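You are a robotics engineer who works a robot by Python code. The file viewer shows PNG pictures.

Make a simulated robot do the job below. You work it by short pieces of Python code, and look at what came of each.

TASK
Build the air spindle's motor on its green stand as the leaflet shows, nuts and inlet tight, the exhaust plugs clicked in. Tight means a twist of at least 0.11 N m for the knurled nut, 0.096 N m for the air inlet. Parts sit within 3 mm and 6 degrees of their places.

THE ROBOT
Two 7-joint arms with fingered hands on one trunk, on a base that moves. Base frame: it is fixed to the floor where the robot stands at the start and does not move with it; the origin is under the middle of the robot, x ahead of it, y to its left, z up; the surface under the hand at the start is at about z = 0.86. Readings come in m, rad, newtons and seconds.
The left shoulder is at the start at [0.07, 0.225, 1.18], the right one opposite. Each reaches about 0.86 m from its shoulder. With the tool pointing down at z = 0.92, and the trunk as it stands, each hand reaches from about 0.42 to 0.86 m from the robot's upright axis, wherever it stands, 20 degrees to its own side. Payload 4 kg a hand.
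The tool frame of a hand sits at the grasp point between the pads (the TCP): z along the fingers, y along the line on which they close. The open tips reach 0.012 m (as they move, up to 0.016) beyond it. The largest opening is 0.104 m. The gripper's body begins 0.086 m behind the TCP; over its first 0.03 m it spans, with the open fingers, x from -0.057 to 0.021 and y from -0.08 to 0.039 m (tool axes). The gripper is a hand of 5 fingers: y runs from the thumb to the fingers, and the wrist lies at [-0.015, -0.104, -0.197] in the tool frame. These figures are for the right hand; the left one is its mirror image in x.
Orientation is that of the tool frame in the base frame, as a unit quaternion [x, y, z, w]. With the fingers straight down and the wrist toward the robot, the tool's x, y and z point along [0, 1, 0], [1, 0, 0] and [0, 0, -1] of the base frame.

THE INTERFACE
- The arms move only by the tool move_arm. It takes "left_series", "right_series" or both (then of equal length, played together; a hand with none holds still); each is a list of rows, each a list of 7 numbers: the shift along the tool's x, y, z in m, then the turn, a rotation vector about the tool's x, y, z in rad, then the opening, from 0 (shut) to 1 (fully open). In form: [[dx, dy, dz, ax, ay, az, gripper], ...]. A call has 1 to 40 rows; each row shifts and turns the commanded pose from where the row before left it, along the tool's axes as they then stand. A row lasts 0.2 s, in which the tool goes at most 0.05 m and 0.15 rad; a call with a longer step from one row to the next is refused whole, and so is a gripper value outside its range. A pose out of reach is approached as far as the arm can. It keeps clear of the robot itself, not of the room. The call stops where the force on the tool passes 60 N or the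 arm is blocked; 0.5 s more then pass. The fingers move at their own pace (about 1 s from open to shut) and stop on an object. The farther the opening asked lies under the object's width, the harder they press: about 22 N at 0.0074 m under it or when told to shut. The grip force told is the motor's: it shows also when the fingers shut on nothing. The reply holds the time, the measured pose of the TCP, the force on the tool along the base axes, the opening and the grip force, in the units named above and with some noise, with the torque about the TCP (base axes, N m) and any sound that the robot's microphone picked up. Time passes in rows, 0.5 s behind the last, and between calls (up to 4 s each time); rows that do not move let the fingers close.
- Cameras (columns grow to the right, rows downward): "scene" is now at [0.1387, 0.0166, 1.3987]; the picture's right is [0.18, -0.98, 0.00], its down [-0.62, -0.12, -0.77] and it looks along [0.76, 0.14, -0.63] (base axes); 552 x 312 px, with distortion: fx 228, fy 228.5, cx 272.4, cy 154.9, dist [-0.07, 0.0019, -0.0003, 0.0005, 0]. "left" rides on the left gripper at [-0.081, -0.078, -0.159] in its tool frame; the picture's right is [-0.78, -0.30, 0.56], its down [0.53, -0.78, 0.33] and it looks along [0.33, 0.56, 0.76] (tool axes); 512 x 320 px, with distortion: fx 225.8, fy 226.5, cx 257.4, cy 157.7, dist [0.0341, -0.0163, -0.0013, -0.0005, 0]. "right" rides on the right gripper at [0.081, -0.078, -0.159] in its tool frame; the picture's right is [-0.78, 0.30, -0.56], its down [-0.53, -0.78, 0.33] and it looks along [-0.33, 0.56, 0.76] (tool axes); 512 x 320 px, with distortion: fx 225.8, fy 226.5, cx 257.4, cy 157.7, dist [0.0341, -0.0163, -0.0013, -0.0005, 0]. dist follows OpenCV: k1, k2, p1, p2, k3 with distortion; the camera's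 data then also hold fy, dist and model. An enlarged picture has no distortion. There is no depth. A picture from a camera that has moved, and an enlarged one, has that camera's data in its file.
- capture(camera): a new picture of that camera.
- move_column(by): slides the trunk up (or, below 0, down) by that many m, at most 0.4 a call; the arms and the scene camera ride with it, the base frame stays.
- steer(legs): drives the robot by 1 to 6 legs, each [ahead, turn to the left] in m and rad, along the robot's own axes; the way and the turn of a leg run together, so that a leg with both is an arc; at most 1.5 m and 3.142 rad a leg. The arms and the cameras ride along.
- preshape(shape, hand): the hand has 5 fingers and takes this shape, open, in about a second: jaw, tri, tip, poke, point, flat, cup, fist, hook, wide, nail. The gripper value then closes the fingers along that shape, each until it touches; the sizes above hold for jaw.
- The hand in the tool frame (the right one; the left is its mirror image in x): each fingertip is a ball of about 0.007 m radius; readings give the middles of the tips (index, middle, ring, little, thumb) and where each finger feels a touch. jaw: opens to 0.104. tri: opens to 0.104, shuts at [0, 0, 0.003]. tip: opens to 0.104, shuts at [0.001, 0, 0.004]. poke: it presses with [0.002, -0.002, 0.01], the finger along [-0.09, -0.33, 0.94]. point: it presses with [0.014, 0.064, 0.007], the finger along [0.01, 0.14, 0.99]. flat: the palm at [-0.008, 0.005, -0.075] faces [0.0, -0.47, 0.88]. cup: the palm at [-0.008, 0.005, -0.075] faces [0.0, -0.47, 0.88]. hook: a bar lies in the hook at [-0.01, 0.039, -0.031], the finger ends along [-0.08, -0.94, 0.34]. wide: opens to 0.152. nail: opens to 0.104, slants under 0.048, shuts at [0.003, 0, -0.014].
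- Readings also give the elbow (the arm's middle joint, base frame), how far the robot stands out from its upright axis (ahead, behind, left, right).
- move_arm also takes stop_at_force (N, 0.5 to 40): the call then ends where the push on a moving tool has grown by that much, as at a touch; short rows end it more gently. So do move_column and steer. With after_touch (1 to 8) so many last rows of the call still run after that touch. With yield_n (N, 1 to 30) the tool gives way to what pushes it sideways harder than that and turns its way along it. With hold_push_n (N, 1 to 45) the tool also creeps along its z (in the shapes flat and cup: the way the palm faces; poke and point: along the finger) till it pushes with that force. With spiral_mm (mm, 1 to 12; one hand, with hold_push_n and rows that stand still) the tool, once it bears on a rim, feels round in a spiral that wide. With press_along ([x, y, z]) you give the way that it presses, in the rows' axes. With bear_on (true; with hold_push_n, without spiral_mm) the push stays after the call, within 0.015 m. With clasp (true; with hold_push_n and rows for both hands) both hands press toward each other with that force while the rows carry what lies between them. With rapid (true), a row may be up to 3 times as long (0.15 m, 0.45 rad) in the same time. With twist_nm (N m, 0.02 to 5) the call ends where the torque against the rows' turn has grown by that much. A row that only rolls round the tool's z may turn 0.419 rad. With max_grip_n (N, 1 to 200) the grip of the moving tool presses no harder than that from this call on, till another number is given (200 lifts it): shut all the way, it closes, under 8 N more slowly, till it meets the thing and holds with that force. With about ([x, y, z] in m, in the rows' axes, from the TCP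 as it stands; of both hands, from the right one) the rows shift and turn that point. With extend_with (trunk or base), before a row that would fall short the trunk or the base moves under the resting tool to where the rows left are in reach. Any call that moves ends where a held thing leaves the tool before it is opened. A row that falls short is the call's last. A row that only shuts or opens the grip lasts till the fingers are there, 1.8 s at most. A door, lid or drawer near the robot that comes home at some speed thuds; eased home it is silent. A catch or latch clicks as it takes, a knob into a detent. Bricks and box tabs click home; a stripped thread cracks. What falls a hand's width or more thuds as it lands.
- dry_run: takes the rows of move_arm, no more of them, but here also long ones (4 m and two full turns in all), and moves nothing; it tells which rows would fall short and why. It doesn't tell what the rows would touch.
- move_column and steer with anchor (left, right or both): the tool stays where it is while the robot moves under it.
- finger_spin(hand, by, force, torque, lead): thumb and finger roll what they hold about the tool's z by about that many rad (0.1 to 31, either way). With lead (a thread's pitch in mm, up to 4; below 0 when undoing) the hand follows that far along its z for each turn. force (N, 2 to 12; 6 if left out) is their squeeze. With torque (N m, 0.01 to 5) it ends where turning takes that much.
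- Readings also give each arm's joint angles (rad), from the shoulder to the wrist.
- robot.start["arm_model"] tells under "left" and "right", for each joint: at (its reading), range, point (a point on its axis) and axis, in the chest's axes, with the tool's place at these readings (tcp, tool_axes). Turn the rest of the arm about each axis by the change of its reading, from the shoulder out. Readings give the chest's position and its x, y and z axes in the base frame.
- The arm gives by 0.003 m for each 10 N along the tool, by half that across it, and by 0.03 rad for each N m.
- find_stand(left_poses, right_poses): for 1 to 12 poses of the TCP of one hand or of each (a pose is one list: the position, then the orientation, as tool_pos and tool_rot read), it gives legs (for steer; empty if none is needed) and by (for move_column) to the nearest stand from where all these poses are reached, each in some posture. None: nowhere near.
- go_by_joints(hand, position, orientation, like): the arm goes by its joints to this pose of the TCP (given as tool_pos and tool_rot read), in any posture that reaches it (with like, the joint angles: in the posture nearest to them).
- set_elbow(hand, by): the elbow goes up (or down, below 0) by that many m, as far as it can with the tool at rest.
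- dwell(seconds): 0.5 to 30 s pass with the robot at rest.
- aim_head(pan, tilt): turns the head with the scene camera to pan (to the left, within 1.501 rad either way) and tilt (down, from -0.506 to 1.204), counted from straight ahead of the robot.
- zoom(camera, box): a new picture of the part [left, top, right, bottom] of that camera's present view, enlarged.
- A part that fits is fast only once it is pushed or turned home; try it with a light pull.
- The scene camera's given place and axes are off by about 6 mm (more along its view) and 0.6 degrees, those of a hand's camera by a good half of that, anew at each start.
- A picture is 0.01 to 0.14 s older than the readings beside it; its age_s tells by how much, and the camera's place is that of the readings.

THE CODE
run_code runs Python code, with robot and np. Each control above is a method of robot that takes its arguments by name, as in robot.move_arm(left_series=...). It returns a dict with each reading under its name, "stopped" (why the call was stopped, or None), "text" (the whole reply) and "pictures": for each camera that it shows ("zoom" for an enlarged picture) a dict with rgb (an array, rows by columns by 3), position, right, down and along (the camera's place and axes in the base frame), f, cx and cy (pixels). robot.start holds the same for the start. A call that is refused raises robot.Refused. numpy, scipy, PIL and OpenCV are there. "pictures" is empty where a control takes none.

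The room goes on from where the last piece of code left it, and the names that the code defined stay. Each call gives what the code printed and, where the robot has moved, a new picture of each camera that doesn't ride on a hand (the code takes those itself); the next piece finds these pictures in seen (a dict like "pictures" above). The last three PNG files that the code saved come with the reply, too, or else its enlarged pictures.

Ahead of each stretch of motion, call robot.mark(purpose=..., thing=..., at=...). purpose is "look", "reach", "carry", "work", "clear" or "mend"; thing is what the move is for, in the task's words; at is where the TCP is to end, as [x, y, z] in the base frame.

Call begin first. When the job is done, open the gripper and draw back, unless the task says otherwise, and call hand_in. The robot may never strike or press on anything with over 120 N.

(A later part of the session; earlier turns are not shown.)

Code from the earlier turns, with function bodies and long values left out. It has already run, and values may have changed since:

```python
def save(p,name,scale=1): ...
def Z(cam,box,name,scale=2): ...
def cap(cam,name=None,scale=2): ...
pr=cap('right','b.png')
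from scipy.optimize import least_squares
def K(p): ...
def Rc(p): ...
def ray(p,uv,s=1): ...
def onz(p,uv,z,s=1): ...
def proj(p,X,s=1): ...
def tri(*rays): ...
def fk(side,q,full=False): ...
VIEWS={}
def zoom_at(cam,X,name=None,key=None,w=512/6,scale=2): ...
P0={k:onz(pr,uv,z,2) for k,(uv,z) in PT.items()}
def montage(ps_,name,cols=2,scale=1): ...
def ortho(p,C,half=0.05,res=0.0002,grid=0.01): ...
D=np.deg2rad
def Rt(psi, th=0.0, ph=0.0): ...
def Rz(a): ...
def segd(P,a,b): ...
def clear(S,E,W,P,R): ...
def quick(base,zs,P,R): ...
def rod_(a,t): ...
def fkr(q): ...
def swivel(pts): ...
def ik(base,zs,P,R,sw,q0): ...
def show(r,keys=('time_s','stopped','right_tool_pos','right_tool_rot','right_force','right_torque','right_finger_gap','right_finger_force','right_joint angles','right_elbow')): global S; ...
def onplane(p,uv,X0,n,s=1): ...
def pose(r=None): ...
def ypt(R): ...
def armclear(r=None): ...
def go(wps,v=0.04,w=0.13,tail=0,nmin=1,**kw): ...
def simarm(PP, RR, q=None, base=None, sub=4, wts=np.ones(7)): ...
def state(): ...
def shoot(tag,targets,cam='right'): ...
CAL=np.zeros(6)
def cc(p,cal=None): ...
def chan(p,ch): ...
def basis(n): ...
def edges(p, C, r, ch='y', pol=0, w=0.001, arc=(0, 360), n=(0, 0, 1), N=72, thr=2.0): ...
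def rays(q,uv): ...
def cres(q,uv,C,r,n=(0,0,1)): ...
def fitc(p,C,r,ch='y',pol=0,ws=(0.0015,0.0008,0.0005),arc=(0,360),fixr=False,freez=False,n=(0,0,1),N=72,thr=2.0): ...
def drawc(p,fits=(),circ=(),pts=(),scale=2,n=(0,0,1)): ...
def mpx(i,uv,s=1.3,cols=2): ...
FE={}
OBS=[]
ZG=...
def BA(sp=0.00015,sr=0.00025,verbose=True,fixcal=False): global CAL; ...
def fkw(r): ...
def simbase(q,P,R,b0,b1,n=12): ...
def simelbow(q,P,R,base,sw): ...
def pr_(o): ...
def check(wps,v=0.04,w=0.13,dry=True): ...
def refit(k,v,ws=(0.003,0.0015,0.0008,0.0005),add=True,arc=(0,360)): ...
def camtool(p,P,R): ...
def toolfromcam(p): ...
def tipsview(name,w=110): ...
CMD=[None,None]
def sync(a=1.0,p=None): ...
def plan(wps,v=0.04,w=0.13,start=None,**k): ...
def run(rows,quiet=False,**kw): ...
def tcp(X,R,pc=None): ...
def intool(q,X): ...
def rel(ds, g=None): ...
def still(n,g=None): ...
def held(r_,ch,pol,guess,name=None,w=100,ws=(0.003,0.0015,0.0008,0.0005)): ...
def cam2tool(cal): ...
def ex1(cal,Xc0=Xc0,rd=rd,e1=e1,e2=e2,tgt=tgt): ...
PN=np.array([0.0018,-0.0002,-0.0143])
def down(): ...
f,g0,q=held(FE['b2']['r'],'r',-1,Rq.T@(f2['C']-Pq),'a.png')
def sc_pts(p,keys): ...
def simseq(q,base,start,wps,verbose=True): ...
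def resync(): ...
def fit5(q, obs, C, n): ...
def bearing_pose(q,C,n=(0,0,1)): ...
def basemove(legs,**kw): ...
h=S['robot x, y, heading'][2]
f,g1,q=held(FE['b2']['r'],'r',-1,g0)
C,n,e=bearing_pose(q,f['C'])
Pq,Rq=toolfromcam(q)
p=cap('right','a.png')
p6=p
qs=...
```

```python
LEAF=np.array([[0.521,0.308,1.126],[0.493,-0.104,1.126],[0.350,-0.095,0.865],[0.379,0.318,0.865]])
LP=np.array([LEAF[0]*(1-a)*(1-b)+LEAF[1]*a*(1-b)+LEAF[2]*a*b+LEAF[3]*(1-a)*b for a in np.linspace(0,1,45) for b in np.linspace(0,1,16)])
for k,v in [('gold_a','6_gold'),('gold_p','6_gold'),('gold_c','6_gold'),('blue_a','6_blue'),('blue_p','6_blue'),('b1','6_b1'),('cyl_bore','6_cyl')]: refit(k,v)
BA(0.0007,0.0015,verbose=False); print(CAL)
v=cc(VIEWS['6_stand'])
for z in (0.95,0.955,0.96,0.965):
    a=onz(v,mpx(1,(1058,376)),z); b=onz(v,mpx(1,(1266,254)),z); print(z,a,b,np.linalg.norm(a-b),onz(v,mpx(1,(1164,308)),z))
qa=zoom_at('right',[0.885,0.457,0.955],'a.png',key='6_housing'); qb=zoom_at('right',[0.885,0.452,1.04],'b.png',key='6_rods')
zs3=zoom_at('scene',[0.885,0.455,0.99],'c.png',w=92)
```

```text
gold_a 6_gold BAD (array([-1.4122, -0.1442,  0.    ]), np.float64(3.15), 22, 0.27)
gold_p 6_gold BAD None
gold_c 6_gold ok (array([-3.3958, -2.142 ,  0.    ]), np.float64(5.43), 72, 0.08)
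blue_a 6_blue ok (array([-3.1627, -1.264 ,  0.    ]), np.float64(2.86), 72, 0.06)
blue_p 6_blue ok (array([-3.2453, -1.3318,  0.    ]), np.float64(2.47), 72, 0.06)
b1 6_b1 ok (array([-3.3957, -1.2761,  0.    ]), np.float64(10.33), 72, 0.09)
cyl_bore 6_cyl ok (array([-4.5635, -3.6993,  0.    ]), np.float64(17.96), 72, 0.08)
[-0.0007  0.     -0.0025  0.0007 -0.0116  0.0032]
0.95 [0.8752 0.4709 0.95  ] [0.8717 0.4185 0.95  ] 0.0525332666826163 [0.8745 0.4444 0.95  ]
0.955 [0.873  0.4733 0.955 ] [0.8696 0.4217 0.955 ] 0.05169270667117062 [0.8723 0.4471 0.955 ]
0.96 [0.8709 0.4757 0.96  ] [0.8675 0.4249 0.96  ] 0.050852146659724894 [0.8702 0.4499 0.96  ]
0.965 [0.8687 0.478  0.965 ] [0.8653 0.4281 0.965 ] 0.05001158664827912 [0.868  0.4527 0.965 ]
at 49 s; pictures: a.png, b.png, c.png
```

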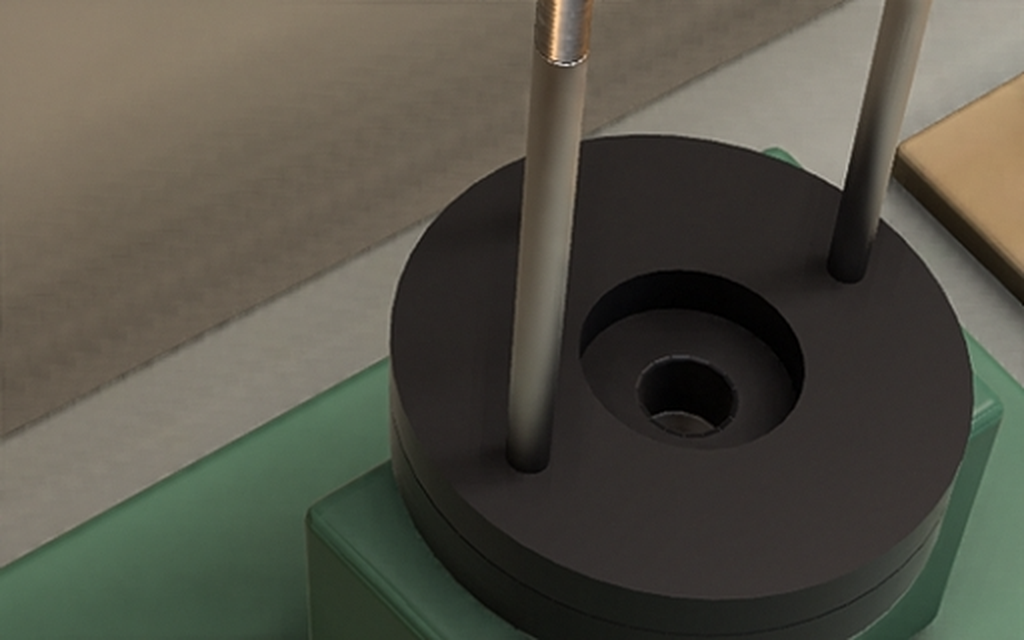

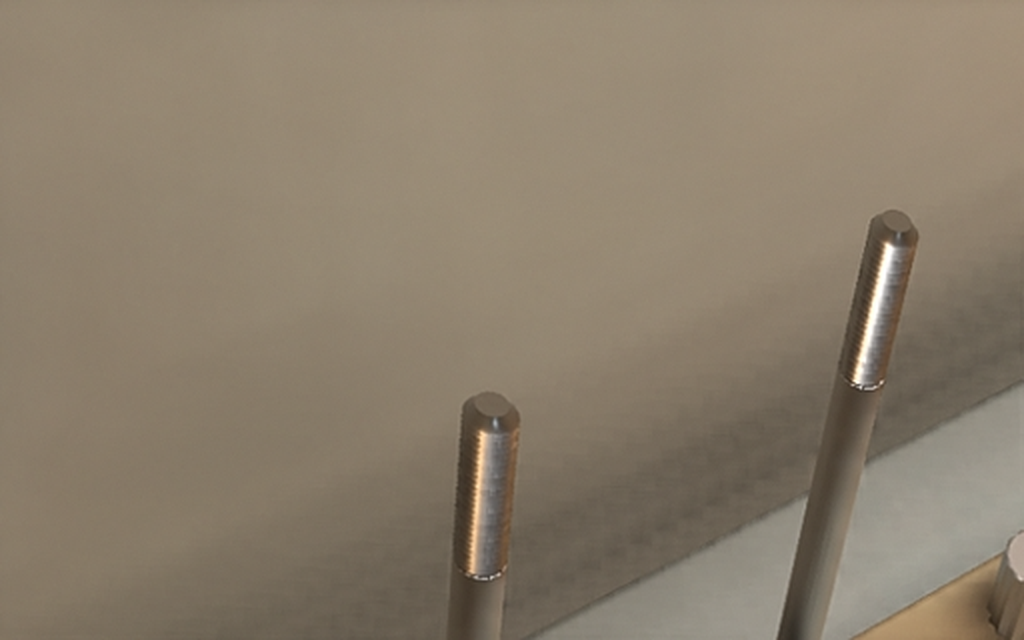

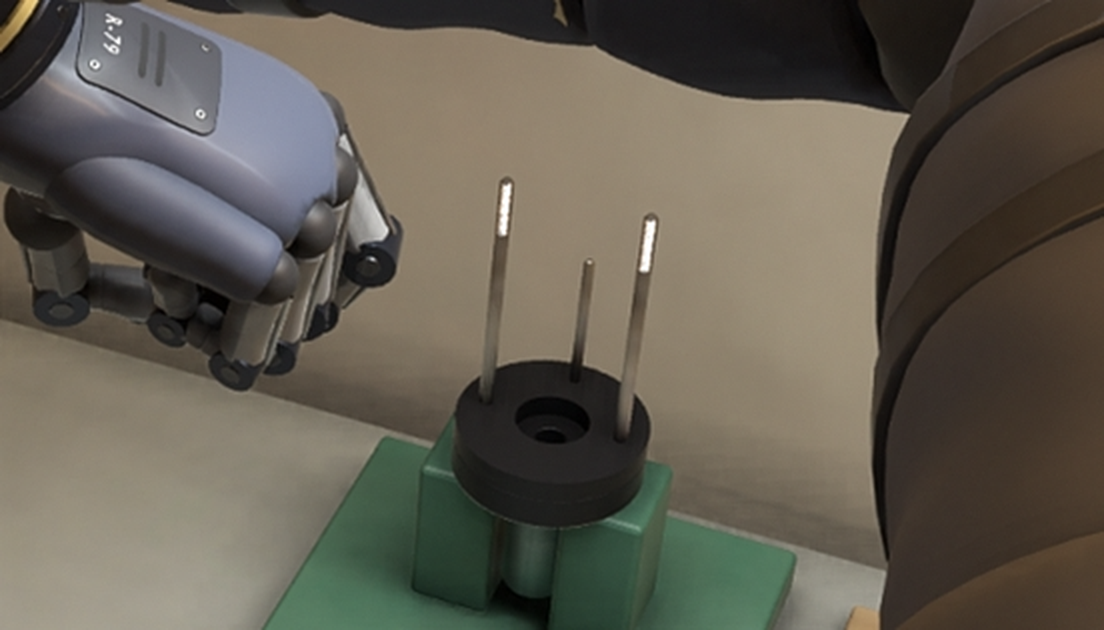

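```python
h=S['robot x, y, heading'][2]
r=basemove([[0,D(87.5)-h],[0.125,0],[0,D(58-87.5)]])
f,g1,q=held(FE['b2']['r'],'r',-1,g0); C,n,e=bearing_pose(q,f['C']); Pq,Rq=toolfromcam(q); print(Rq.T@(C-Pq),n,e)
p=cap('right','a.png')
```

```text
time_s 52.4 | stopped None | right_tool_pos [0.7894, 0.3606, 1.0899] | right_tool_rot [0.993, -0.053, 0.101, 0.003] | right_force [0.5, 0.2, 0.1] | right_torque [0.0, 0.04, 0.0] | right_finger_gap 0.0206 | right_finger_force 2.7 | right_joint angles [1.309, 1.318, -1.459, 1.415, -2.019, 1.958, -0.351] | right_elbow [0.5861, 0.2047, 1.3271] | 
  >> right_touch: [[0.0014, 0.0113, -0.0115], -, -, -, [0.002, -0.0141, -0.0142]]
  >> stops so far: 1
  base [0.0433, 0.351, 0.999] 57.2 chest [0.0417, 0.3542, 1.3513] (4.0, 0.146) (np.float64(-96.06), np.float64(11.63), np.float64(0.23))
[ 0.0029 -0.0016 -0.0132] [-0.0053 -0.003   1.    ] 0.3674969891789522
at 52 s; pictures: scene, a.png
```

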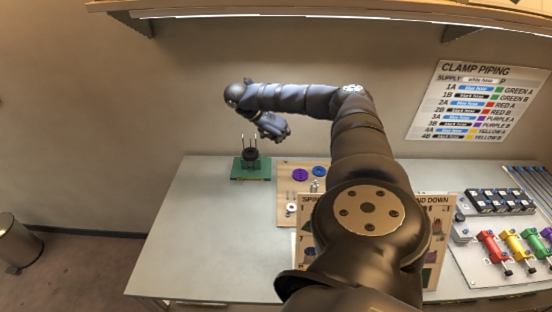

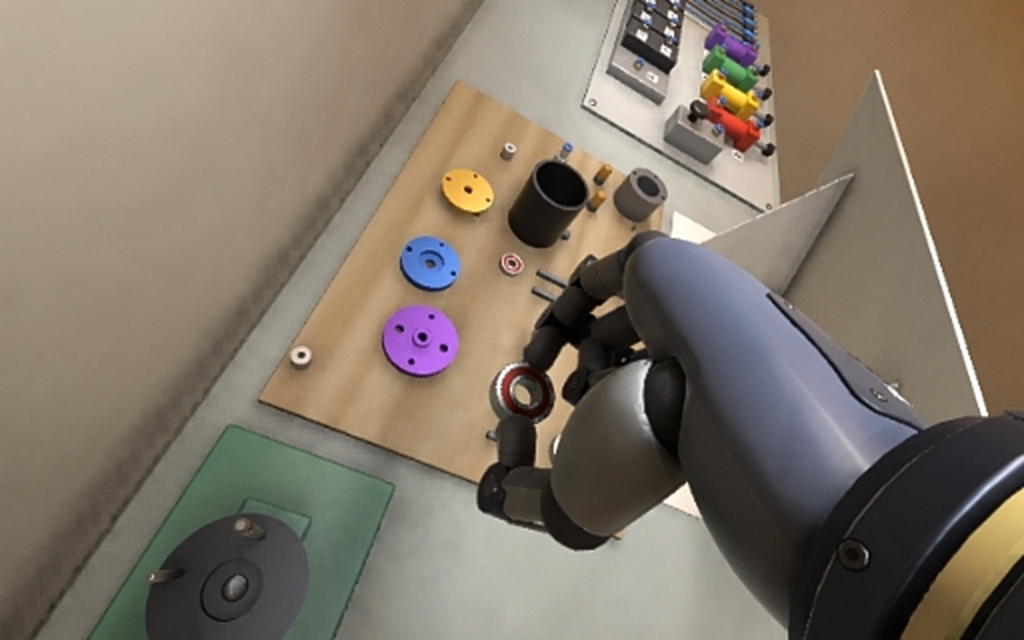

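```python
qs=shoot('7',{'housing':[0.870,0.453,0.963],'purple':P0['purple'],'blue':FE['blue_p']['C']+[0,0.02,0],'gold':FE['gold_c']['C'],'cyl':FE['cyl_bore']['C'],'n1':P0['n1'],'b1':FE['b1']['C']})
save(qs[0],'a.png',2); montage([qs[1],qs[5],qs[3],qs[4]],'b.png',2,1.3)
for k,v in [('gold_a','7_gold'),('gold_p','7_gold'),('gold_c','7_gold'),('blue_a','7_blue'),('blue_p','7_blue'),('b1','7_b1'),('cyl_bore','7_cyl')]: refit(k,v)
```

```text
gold_a 7_gold ok (array([ 1.7882, -0.1204,  0.    ]), np.float64(2.88), 72, 0.05)
gold_p 7_gold ok (array([ 1.7874, -0.1146,  0.    ]), np.float64(2.48), 72, 0.05)
gold_c 7_gold ok (array([ 1.8088, -0.071 ,  0.    ]), np.float64(5.43), 72, 0.08)
blue_a 7_blue ok (array([ 1.8756, -0.0506,  0.    ]), np.float64(2.9), 72, 0.05)
blue_p 7_blue ok (array([ 1.8861, -0.0202,  0.    ]), np.float64(2.48), 72, 0.06)
b1 7_b1 ok (array([1.9749, 0.1196, 0.    ]), np.float64(10.34), 72, 0.11)
cyl_bore 7_cyl ok (array([1.8144, 0.0965, 0.    ]), np.float64(17.83), 72, 0.08)
at 52 s; pictures: a.png, b.png
```

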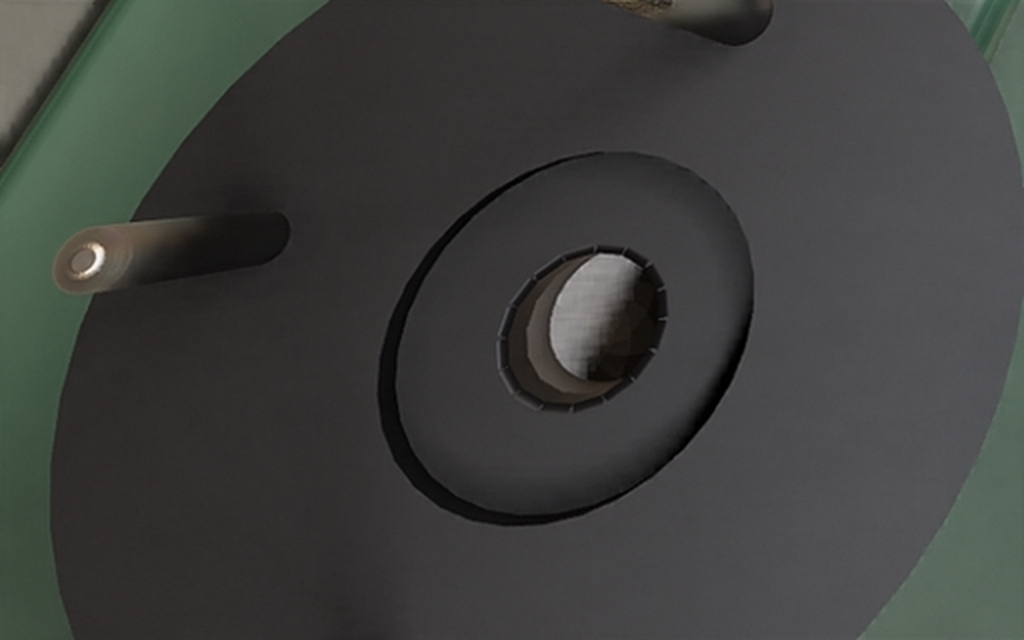

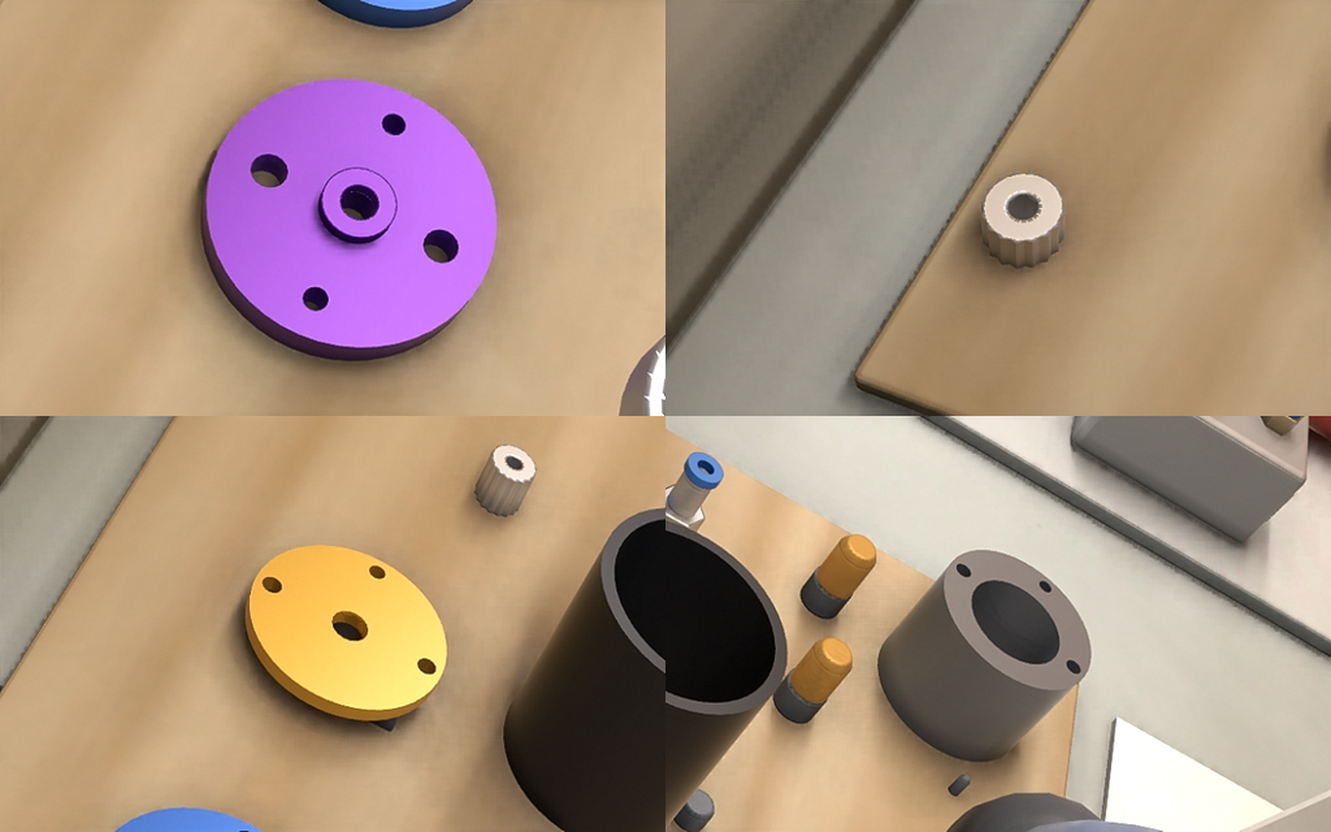

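```python
def addfeat(k,r_,ch,pol,L,z=None,ws=(0.0015,0.0008,0.0005),thr=2.0):
    X=tri(*[ray(cc(VIEWS[v]),uv) for v,uv in L])[0] if z is None else onz(cc(VIEWS[L[0][0]]),L[0][1],z)
    FE[k]={'C':X,'r':r_,'ch':ch,'pol':pol}; s=''; fs=[]
    for v,uv in L:
        f=fitc(VIEWS[v],onz(cc(VIEWS[v]),uv,X[2]),r_,ch,pol,ws=ws,thr=thr); fs.append(f)
        if f is None: s+=' none;'; continue
        OBS.append((k,v,f['uv'])); s+=' r %.2f n %d rms %.2f;'%(f['r']*1e3,f['n'],f['rms'])
    print(k,X,s); return fs
h2=lambda u,v:((u+.5)/2-.5,(v+.5)/2-.5)
ZG.update({'pocket':'hous','housing':'hous','pur_a':'pur','pur_b':'pur','pur_e':'pur','pur_f':'pur'})
fa=addfeat('pocket',0.0135,'y',1,[('6_housing',h2(692,358)),('7_housing',h2(565,338))],ws=(0.001,0.0006,0.0004),thr=1.0)
fb=addfeat('housing',0.035,'y',1,[('6_housing',h2(686,354)),('7_housing',h2(565,338))],ws=(0.0015,0.0008,0.0004))
save({'rgb':drawc(VIEWS['6_housing'],[fa[0],fb[0]])},'a.png'); save({'rgb':drawc(VIEWS['7_housing'],[fa[1],fb[1]])},'b.png')
addfeat('pur_a',0.0029,'B',1,[('0_purple',mpx(1,(1080,271))),('6_purple',mpx(2,(411,597))),('7_purple',mpx(0,(393,124)))])
addfeat('pur_b',0.0029,'B',1,[('0_purple',mpx(1,(922,148))),('6_purple',mpx(2,(312,671))),('7_purple',mpx(0,(315,298)))])
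addfeat('pur_e',0.0043,'B',1,[('0_purple',mpx(1,(1051,178))),('6_purple',mpx(2,(311,582))),('7_purple',mpx(0,(269,171)))])
addfeat('pur_f',0.0043,'B',1,[('0_purple',mpx(1,(950,245))),('6_purple',mpx(2,(415,683))),('7_purple',mpx(0,(440,245)))])
BA(0.0009,0.0018)
```

```text
pocket [0.8703 0.4523 0.9633]  r 13.41 n 72 rms 0.11; r 13.37 n 72 rms 0.14;
housing [0.8707 0.4525 0.9637]  r 34.59 n 46 rms 0.13; r 34.47 n 26 rms 0.12;
pur_a [0.82   0.2214 0.8782]  r 2.87 n 72 rms 0.06; r 2.86 n 72 rms 0.06; r 2.87 n 72 rms 0.05;
pur_b [0.823  0.271  0.8779]  r 2.90 n 72 rms 0.06; r 2.85 n 72 rms 0.05; r 2.88 n 72 rms 0.06;
pur_e [0.8433 0.245  0.8782]  r 4.26 n 72 rms 0.06; r 4.24 n 72 rms 0.06; r 4.27 n 72 rms 0.06;
pur_f [0.7996 0.2474 0.878 ]  r 4.26 n 72 rms 0.05; r 4.27 n 72 rms 0.05; r 4.27 n 72 rms 0.06;
CAL mm [-0.6535 -0.1453 -2.1637] deg [-0.0204 -0.6548  0.1805] sd [0.4147 0.4763 0.9813] [0.0633 0.063  0.0794] cost 104.2
b1        [0.7573 0.1205 0.8758] r 10.39 sd 0.49 0.58 1.06 [0.17, 0.13, 0.15, 0.22, 0.16]
b2        [ 0.8741 -0.0633  0.8758] r 10.36 sd 0.56 0.62 1.06 [0.17, 0.1, 0.14, 0.14, 0.2]
gold_a    [0.8556 0.051  0.881 ] r 2.92 sd 0.50 0.57 1.06 [0.19, 0.09, 0.08, 0.15, 0.14, 0.09]
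gold_p    [0.829  0.0279 0.881 ] r 2.51 sd 0.50 0.57 1.06 [0.14, 0.06, 0.07, 0.13, 0.12, 0.1]
blue_a    [0.8639 0.1587 0.8779] r 2.90 sd 0.53 0.58 1.06 [0.09, 0.12, 0.12, 0.09]
blue_p    [0.8359 0.1372 0.8779] r 2.49 sd 0.51 0.57 1.06 [0.1, 0.1, 0.08, 0.08]
cyl_a     [ 0.6364 -0.0768  0.9084] r 2.90 sd 0.54 0.66 1.04 [0.07, 0.07, 0.08]
cyl_p     [ 0.6037 -0.0901  0.9084] r 2.50 sd 0.56 0.69 1.04 [0.1, 0.06, 0.07]
cyl_bore  [ 0.6143 -0.0649  0.9084] r 17.86 sd 0.54 0.67 1.04 [0.08, 0.11, 0.09, 0.14, 0.13]
n2        [ 0.8008 -0.0409  0.8842] r 2.98 sd 0.52 0.60 1.06 [0.36, 0.27]
inlet     [ 0.7354 -0.0573  0.9117] r 6.54 sd 0.51 0.61 1.04 [0.17, 0.25, 0.18, 0.23]
gold_b    [0.8058 0.0545 0.881 ] r 2.92 sd 0.49 0.57 1.06 [0.08]
gold_c    [0.8307 0.0528 0.881 ] r 5.47 sd 0.49 0.57 1.06 [0.19, 0.14, 0.14, 0.12, 0.11]
pocket    [0.8695 0.4527 0.9646] r 13.32 sd 0.75 0.74 1.05 [0.1, 0.17]
housing   [0.8695 0.4527 0.9646] r 34.40 sd 0.75 0.74 1.05 [0.12, 0.13]
pur_a     [0.8199 0.2214 0.8779] r 2.87 sd 0.54 0.60 1.06 [0.07, 0.07, 0.07]
pur_b     [0.8227 0.2713 0.8779] r 2.88 sd 0.58 0.62 1.06 [0.09, 0.09, 0.07]
pur_e     [0.8432 0.2451 0.8779] r 4.26 sd 0.57 0.61 1.06 [0.07, 0.09, 0.09]
pur_f     [0.7994 0.2476 0.8779] r 4.26 sd 0.56 0.61 1.06 [0.05, 0.06, 0.08]
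  view 0 [ 0.5  -0.22 -0.7  -0.15 -0.65 -0.31]
  view 1 [ 0.75 -0.39  0.32  1.45 -0.28 -0.41]
  view 2 [-0.6  -0.18 -0.07 -0.44  0.54 -1.  ]
  view 3 [-0.74  0.22 -0.06 -1.65  1.06  2.61]
  view 4 [-0.56  1.11  0.06 -0.26 -0.22  0.12]
  view 5 [ 0.25 -0.68  1.01  1.47  0.75  0.51]
  view 6 [-1.14 -0.94  0.02  0.19 -1.33 -0.28]
  view 7 [ 1.7   0.35  0.01 -0.   -0.3  -1.1 ]
at 52 s; pictures: a.png, b.png
```

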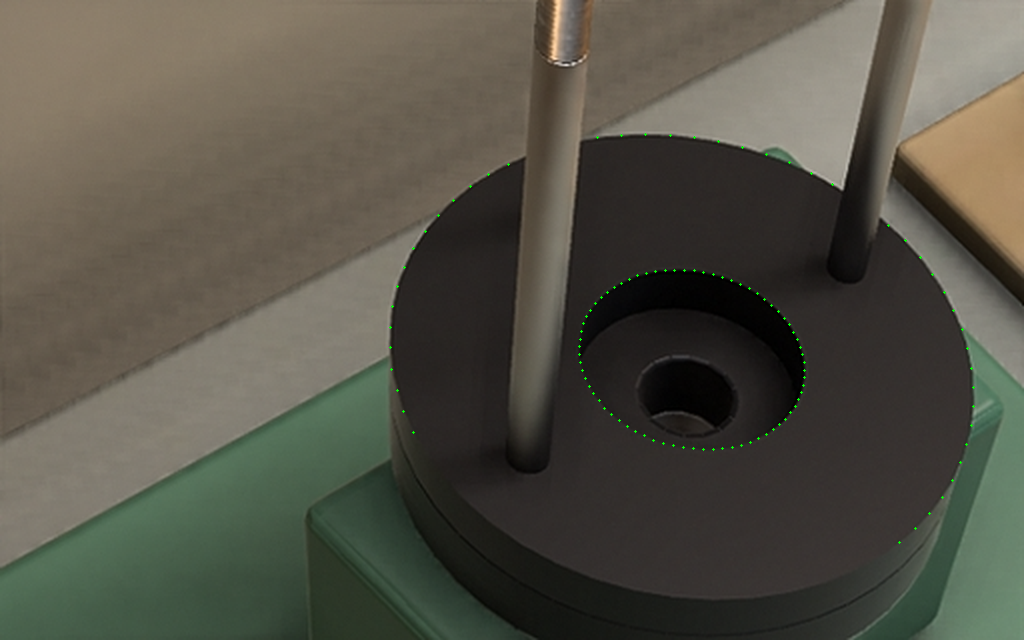

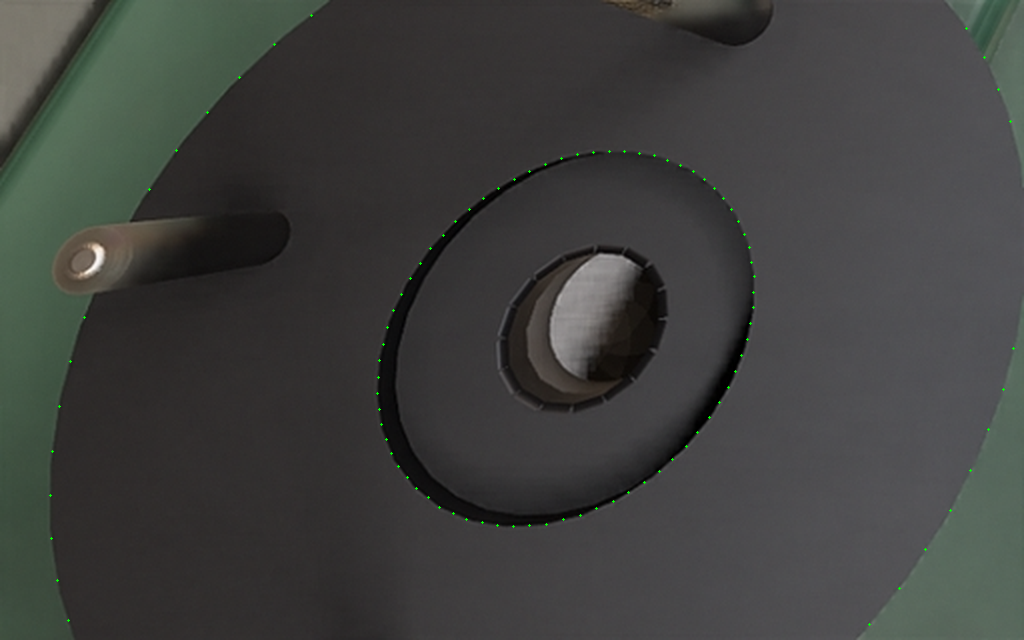

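```python
SA=-3.9
eu=np.array([np.cos(D(SA)),np.sin(D(SA)),0]); ev=np.array([-np.sin(D(SA)),np.cos(D(SA)),0]); ez=np.array([0,0,1.])
HC=FE['pocket']['C'].copy()
def uvw(X): return np.array([np.dot(X,eu),np.dot(X,ev),X[2]])
BT=np.array([0.0027,-0.0014,-0.0132])   # bearing top centre in the tool
RS=Rt(SA-90,12)
robot.mark(purpose='carry',thing='bearing',at=[float(x) for x in tcp(HC-0.0125*eu+0.008*ez,RS,BT)])
wp=[(tcp(HC-0.058*eu-0.01*ev+0.07*ez,RS,BT),RS,None),(tcp(HC-0.034*eu+0.018*ez,RS,BT),RS,None)]
check(wp+[(tcp(HC-0.012*eu+0.008*ez,RS,BT),RS,None)],v=0.035)
r=go(wp,v=0.035,tail=1)
p=cap('right','a.png')
q=zoom_at('right',HC-0.016*eu+0.008*ez,'b.png',w=110)
zs3=zoom_at('scene',HC+[0,0,0.02],'c.png',w=92)
```

```text
rows 7 min clr 0.093 max err 0.0000 max elbow z 1.32
   q [ 1.19  0.69 -1.52  0.37 -2.09  1.57 -0.66] sw 8 clr 0.098 err 0.0000 elbow [0.57 0.4  1.25]
   dry: every row is in reach
time_s 54.3 | stopped None | right_tool_pos [0.8349, 0.4534, 0.9703] | right_force [-0.2, -0.2, 0.3] | right_torque [0.0, 0.0, 0.02] | right_finger_gap 0.0195 | right_finger_force 3.0 | right_joint angles [1.183, 0.838, -1.504, 0.721, -2.089, 1.674, -0.494] | 
  >> right_touch: [[0.0019, 0.011, -0.0127], -, -, -, [0.0023, -0.0141, -0.0129]]
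  >> right joints allow a turn about the tool's z of: [0.349, -2.443]
  >> stops so far: 1
  meas-cmd mm [-0.7 -0.2  1.2] deg [ 0.15 -0.18  0.23] ypt [-93.67, 12.17, 0.16] swivel,clear (7.2, 0.095)
at 54 s; pictures: scene, a.png, b.png, c.png
```

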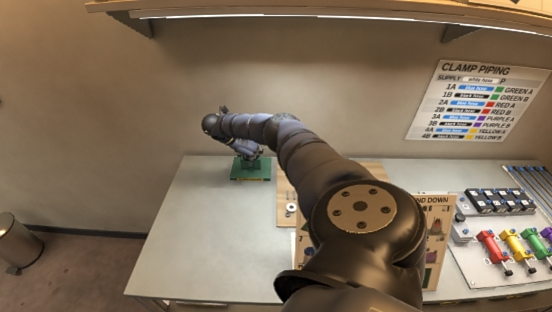

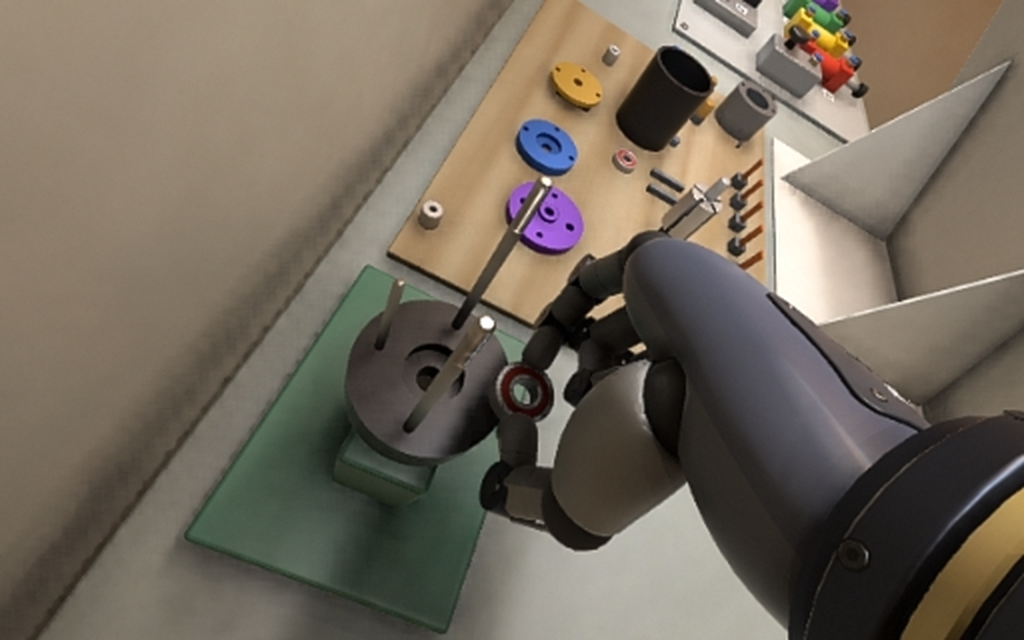

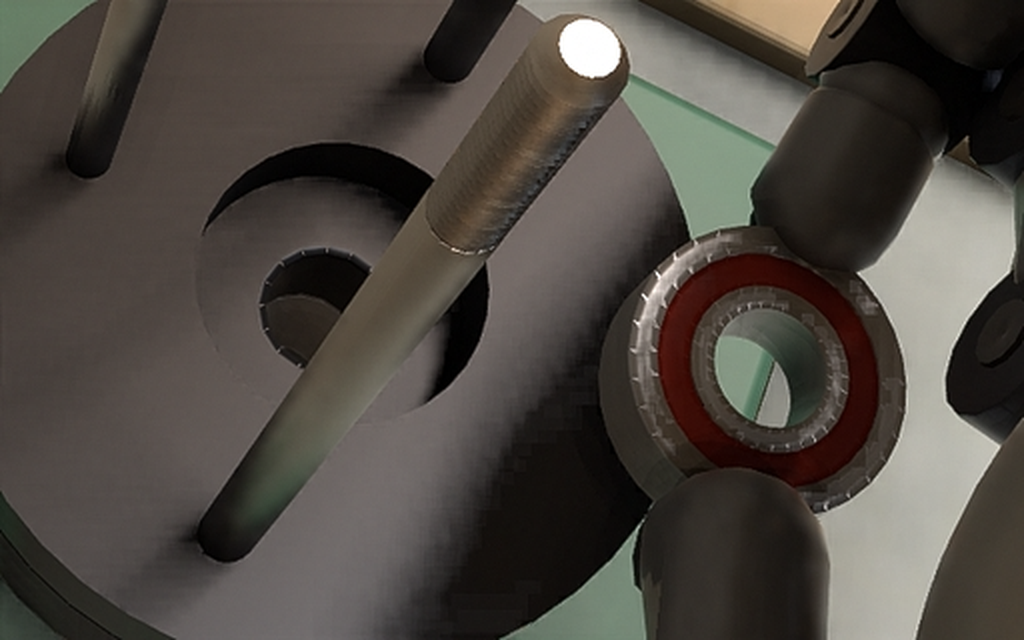

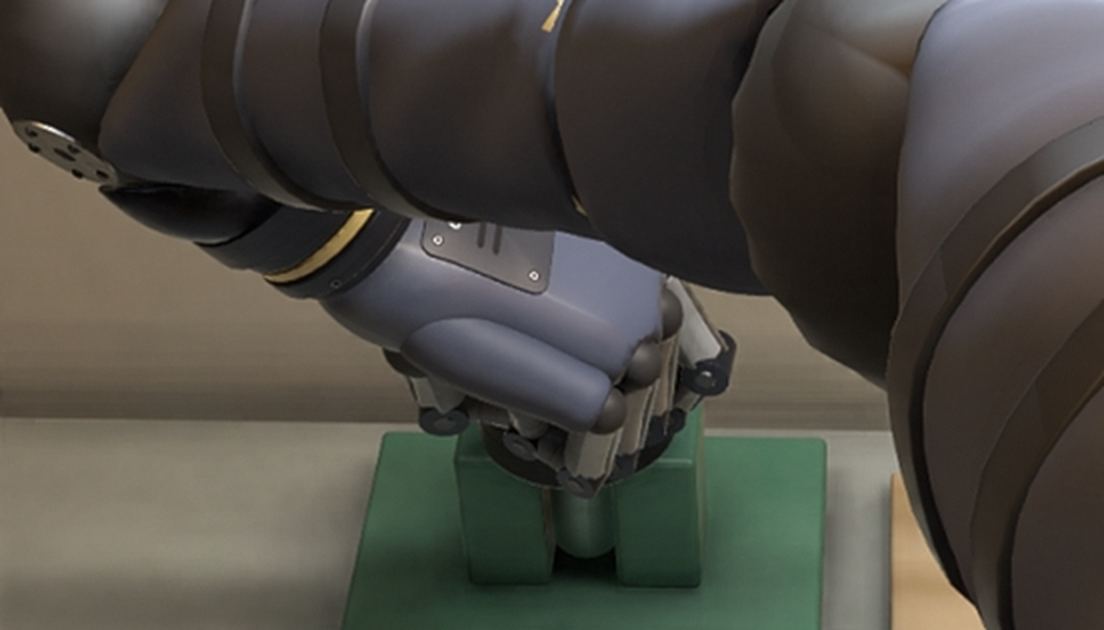

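```python
VIEWS['8_housing']=q
fp=fitc(q,HC,FE['pocket']['r'],'y',1,ws=(0.002,0.001,0.0005),freez=True,thr=1.5)
fp2=fitc(q,HC,FE['pocket']['r'],'y',1,ws=(0.002,0.001,0.0005),fixr=True,thr=1.5)
fh=fitc(q,fp['C'],FE['housing']['r'],'y',0,ws=(0.001,0.0005),freez=True)
Pq,Rq=toolfromcam(q); C,n,e=bearing_pose(q,Pq+Rq@BT)
print('pocket',fp['C'],fp['n'],fp['rms'],fp2['C'],'housing',fh['C'],fh['n'],'bearing',C,n,e,Rq.T@(C-Pq)); print('rel uvw',uvw(C-fp['C'])*1e3,uvw(C-fp2['C'])*1e3)
OBS.append(('pocket','8_housing',fp['uv'])); OBS.append(('housing','8_housing',fh['uv']))
qs=shoot('8',{'rodL':HC+0.025*ev+0.097*ez,'rodR':HC-0.025*ev+0.097*ez,'pin':HC+0.025*eu+0.04*ez,'vanes':[0.617,0.125,0.895],'rotor':P0['rotor']-[0,0,0.01],'blue':FE['blue_p']['C']+[0,0.02,0],'gold':FE['gold_c']['C'],'cyl':FE['cyl_bore']['C'],'purple':P0['purple']})
for k,v in [('gold_a','8_gold'),('gold_c','8_gold'),('blue_a','8_blue'),('blue_p','8_blue'),('cyl_bore','8_cyl'),('pur_f','8_purple')]: refit(k,v)
montage(qs[:4],'a.png',2,1.3); save(qs[4],'b.png',2)
```

```text
pocket [0.8704 0.4534 0.9634] 52 0.14446144413941994 [0.8705 0.454  0.9646] housing [0.8705 0.4534 0.9633] 24 bearing [0.8352 0.454  0.9813] [-0.0102  0.001   0.9999] 0.31083688253286484 [ 0.0024 -0.0008 -0.012 ]
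rel uvw [-35.1369  -1.7722  17.9316] [-35.19    -2.3423  16.7011]
gold_a 8_gold BAD (array([ 0.7483, -0.5771,  0.    ]), np.float64(4.14), 17, 0.36)
gold_c 8_gold ok (array([0.7654, 3.984 , 0.    ]), np.float64(5.41), 72, 0.08)
blue_a 8_blue ok (array([0.6867, 3.0216, 0.    ]), np.float64(2.88), 72, 0.05)
blue_p 8_blue ok (array([0.8013, 3.2438, 0.    ]), np.float64(2.47), 72, 0.05)
cyl_bore 8_cyl ok (array([2.4973, 6.3368, 0.    ]), np.float64(17.7), 72, 0.09)
pur_f 8_purple ok (array([1.118 , 2.4448, 0.    ]), np.float64(4.25), 72, 0.06)
at 54 s; pictures: a.png, b.png
```

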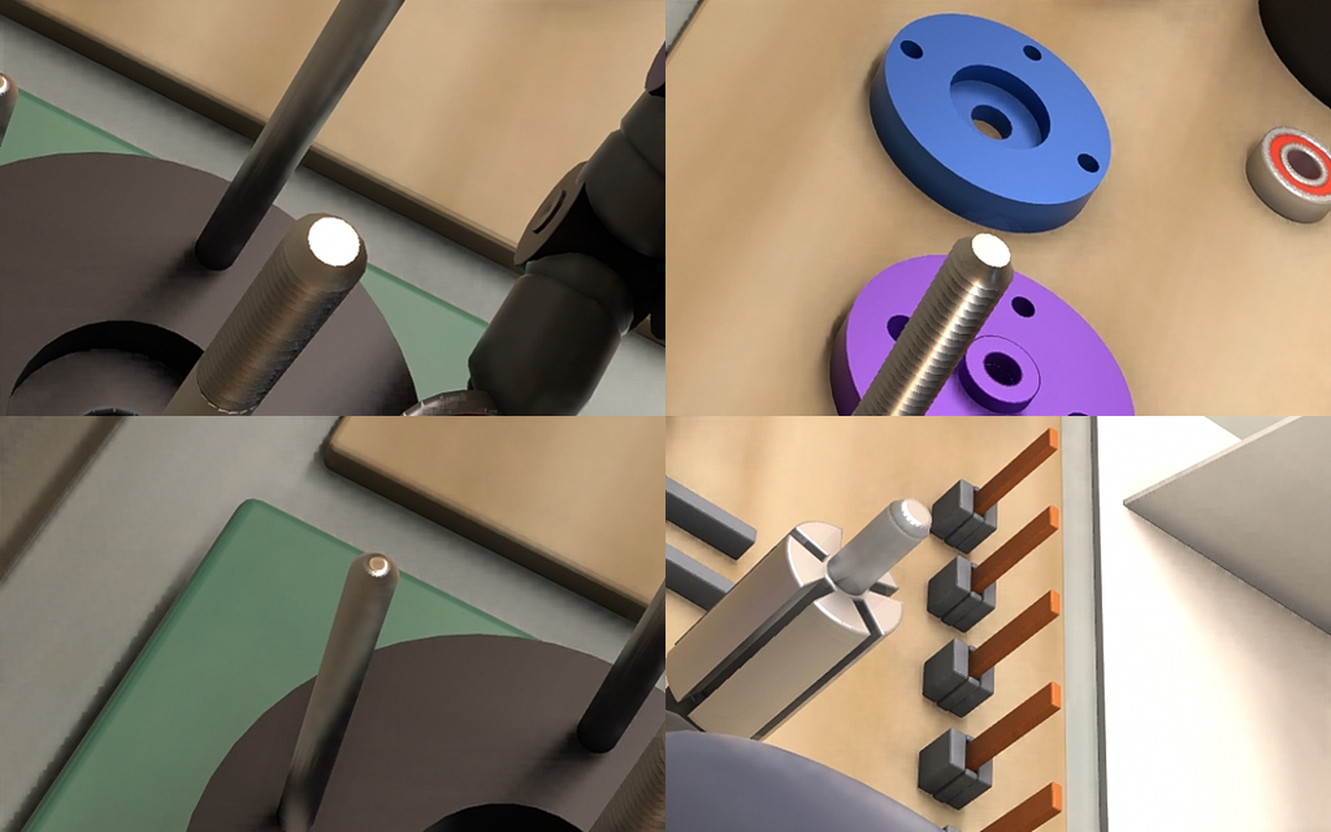

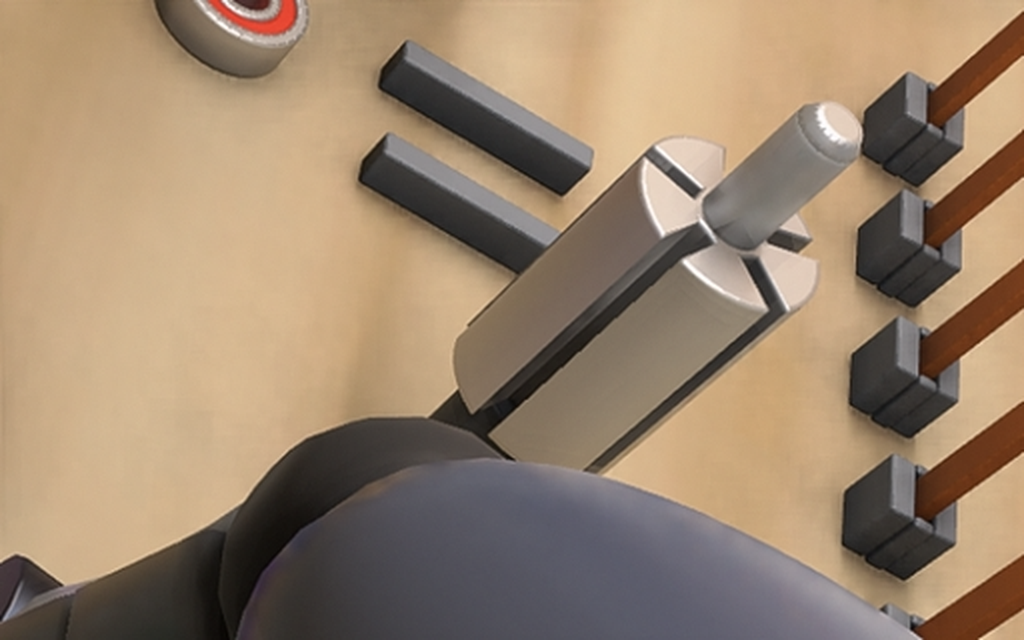

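```python
def W(u=0,v=0,z=0): return (u*eu+v*ev+z*ez)*1e-3
rows=rel([W(5,0.5,-2.5),W(5,0.5,-2),W(5,0.5,-1.5),W(4,0,-0.7),W(2.3,0,-0.5),W(1,0,-0.7)]+[W(0,0,-0.7)]*9)
r=run(rows,stop_at_force=1.8)
def look_b(name='a.png',guess=None,w=90,zrel=0.008):
    q=zoom_at('right',HC-0.006*eu+0.006*ez,w=w); Pq,Rq=toolfromcam(q)
    fp=fitc(q,HC,FE['pocket']['r'],'y',1,ws=(0.002,0.001,0.0005),fixr=True,thr=1.5,arc=(-100,100))
    g=Pq+Rq@BT if guess is None else fp['C']+guess
    C,n,e=bearing_pose(q,g); g=C.copy(); o=cc(q)['position']; g=o+(C-o)*(fp['C'][2]+zrel-o[2])/(C[2]-o[2])
    print('pocket',fp['C'],fp['n'],round(fp['rms'],2),'bearing rel',uvw(C-fp['C'])*1e3,'at height',uvw(g-fp['C'])*1e3,'n',uvw(n),round(e,2),'pinch rel',uvw(Pq+Rq@PN-fp['C'])*1e3)
    save({'rgb':drawc(q,[fp],circ=[(C,FE['b2']['r'],n)])},name); return q,fp,C,g
o_=look_b()
p=cap('right','b.png')
```

```text
time_s 56.9 | stopped stopped in row 10 (right hand): the force on the tool changed by as much as was asked; the commanded pose now lies on the row's line, as far along as the tool got | right_tool_pos [0.8556, 0.4528, 0.9584] | right_force [0.3, -0.3, 0.2] | right_torque [0.02, -0.01, 0.03] | right_finger_gap 0.0201 | right_finger_force 3.8 | right_joint angles [1.185, 0.703, -1.511, 0.412, -2.096, 1.578, -0.641] | 
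  >> right_touch: [[0.0017, 0.0105, -0.0121], -, -, -, [0.002, -0.014, -0.0134]]
  >> right joints allow a turn about the tool's z of: [0.0, -2.443]
  >> stops so far: 1
  >> stopped in row 10 (right hand): the force on the tool changed by as much as was asked; the commanded pose now lies on the row's line, as far along as the tool got
  meas-cmd mm [-2.1 -0.7  3.1] deg [ 0.1  -0.12  0.15] ypt [-93.67, 12.17, 0.16] swivel,clear (7.7, 0.097)
pocket [0.8698 0.4538 0.9646] 72 0.29 bearing rel [-13.0012   0.4546   9.0661] at height [-13.3026  -0.0641   8.    ] n [-0.0038 -0.0068  1.    ] 0.48 pinch rel [-14.1882  -0.6115  10.2415]
at 57 s; pictures: scene, a.png, b.png
```

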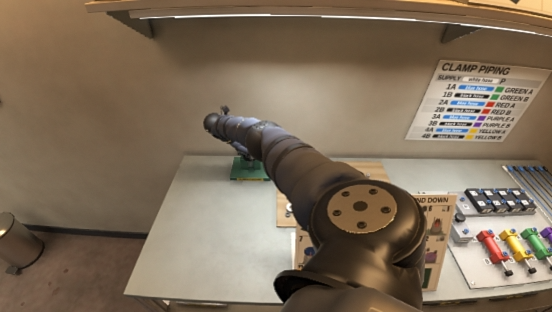

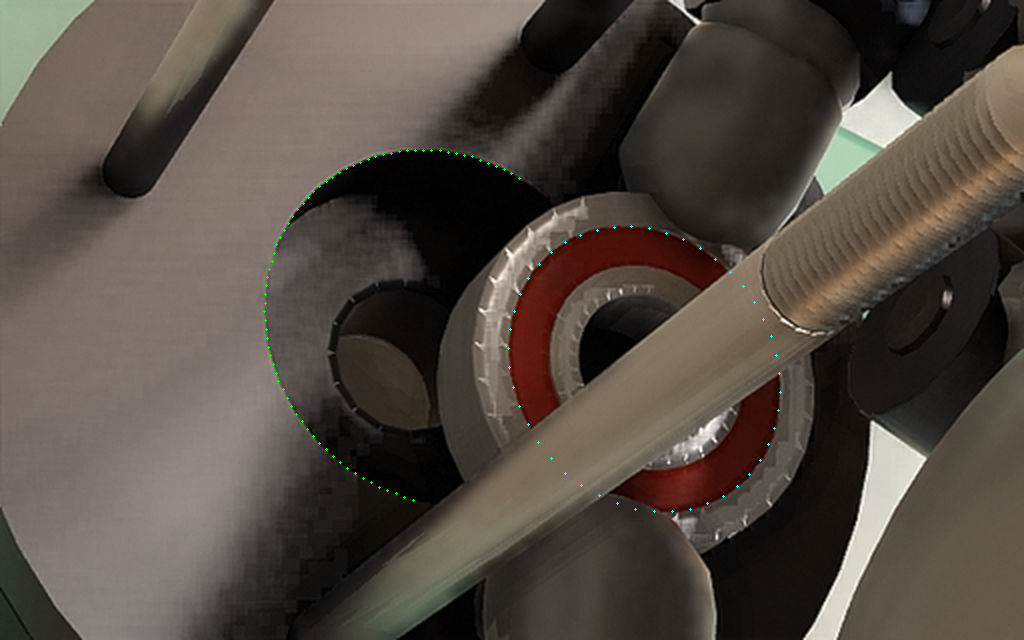

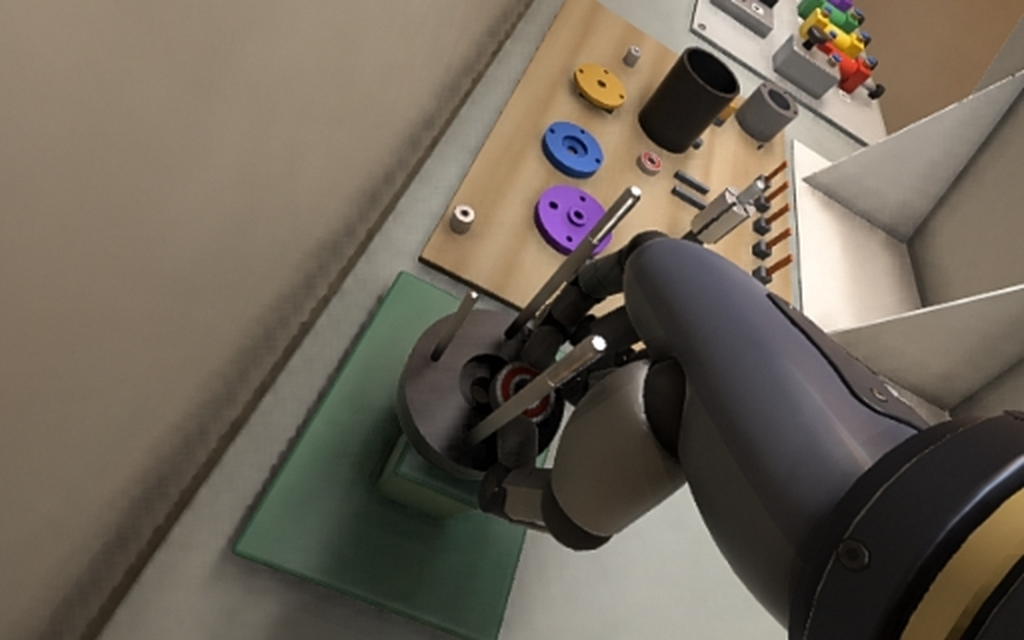

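```python
robot.mark(purpose='work',thing='bearing',at=[float(x) for x in CMD[0]+W(-2,0,2)])
rows=rel([W(0,0,-0.9)],0.0)+still(1,0.031)+rel([W(-5,0,1.2),W(-7,0,0.8)],0.031)+rel([W(-5,0,0)],0.026)+rel([W(-2,0,0)],0.016)+still(1,0.006)
r=run(rows); print(r['right_fingertips'])
o_=look_b(guess=W(-13.3,0,8))
```

```text
time_s 60.2 | stopped None | right_tool_pos [0.8394, 0.4549, 0.9614] | right_force [0.0, 0.0, 1.0] | right_torque [0.01, 0.0, -0.01] | right_finger_gap 0.0068 | right_finger_force 0.0 | right_joint angles [1.173, 0.803, -1.508, 0.651, -2.089, 1.644, -0.518] | 
  >> right joints allow a turn about the tool's z of: [0.175, -2.443]
  >> stops so far: 1
  meas-cmd mm [0.6 0.1 1.9] deg [ 0.1  -0.12  0.15] ypt [-93.67, 12.17, 0.16] swivel,clear (7.7, 0.092)
[[0.004, 0.0097, -0.0137], [-0.0089, -0.0041, -0.0478], [-0.0253, -0.0069, -0.0554], [-0.0363, -0.0078, -0.0619], [0.0031, -0.0122, -0.0161]]
pocket [0.8697 0.4532 0.9646] 61 0.23 bearing rel [-12.9716  -0.69     8.0206] at height [-12.9751  -0.7001   8.    ] n [-0.0069 -0.0063  1.    ] 0.25 pinch rel [-32.4357  -1.2705  10.1601]
at 60 s; pictures: scene, a.png
```

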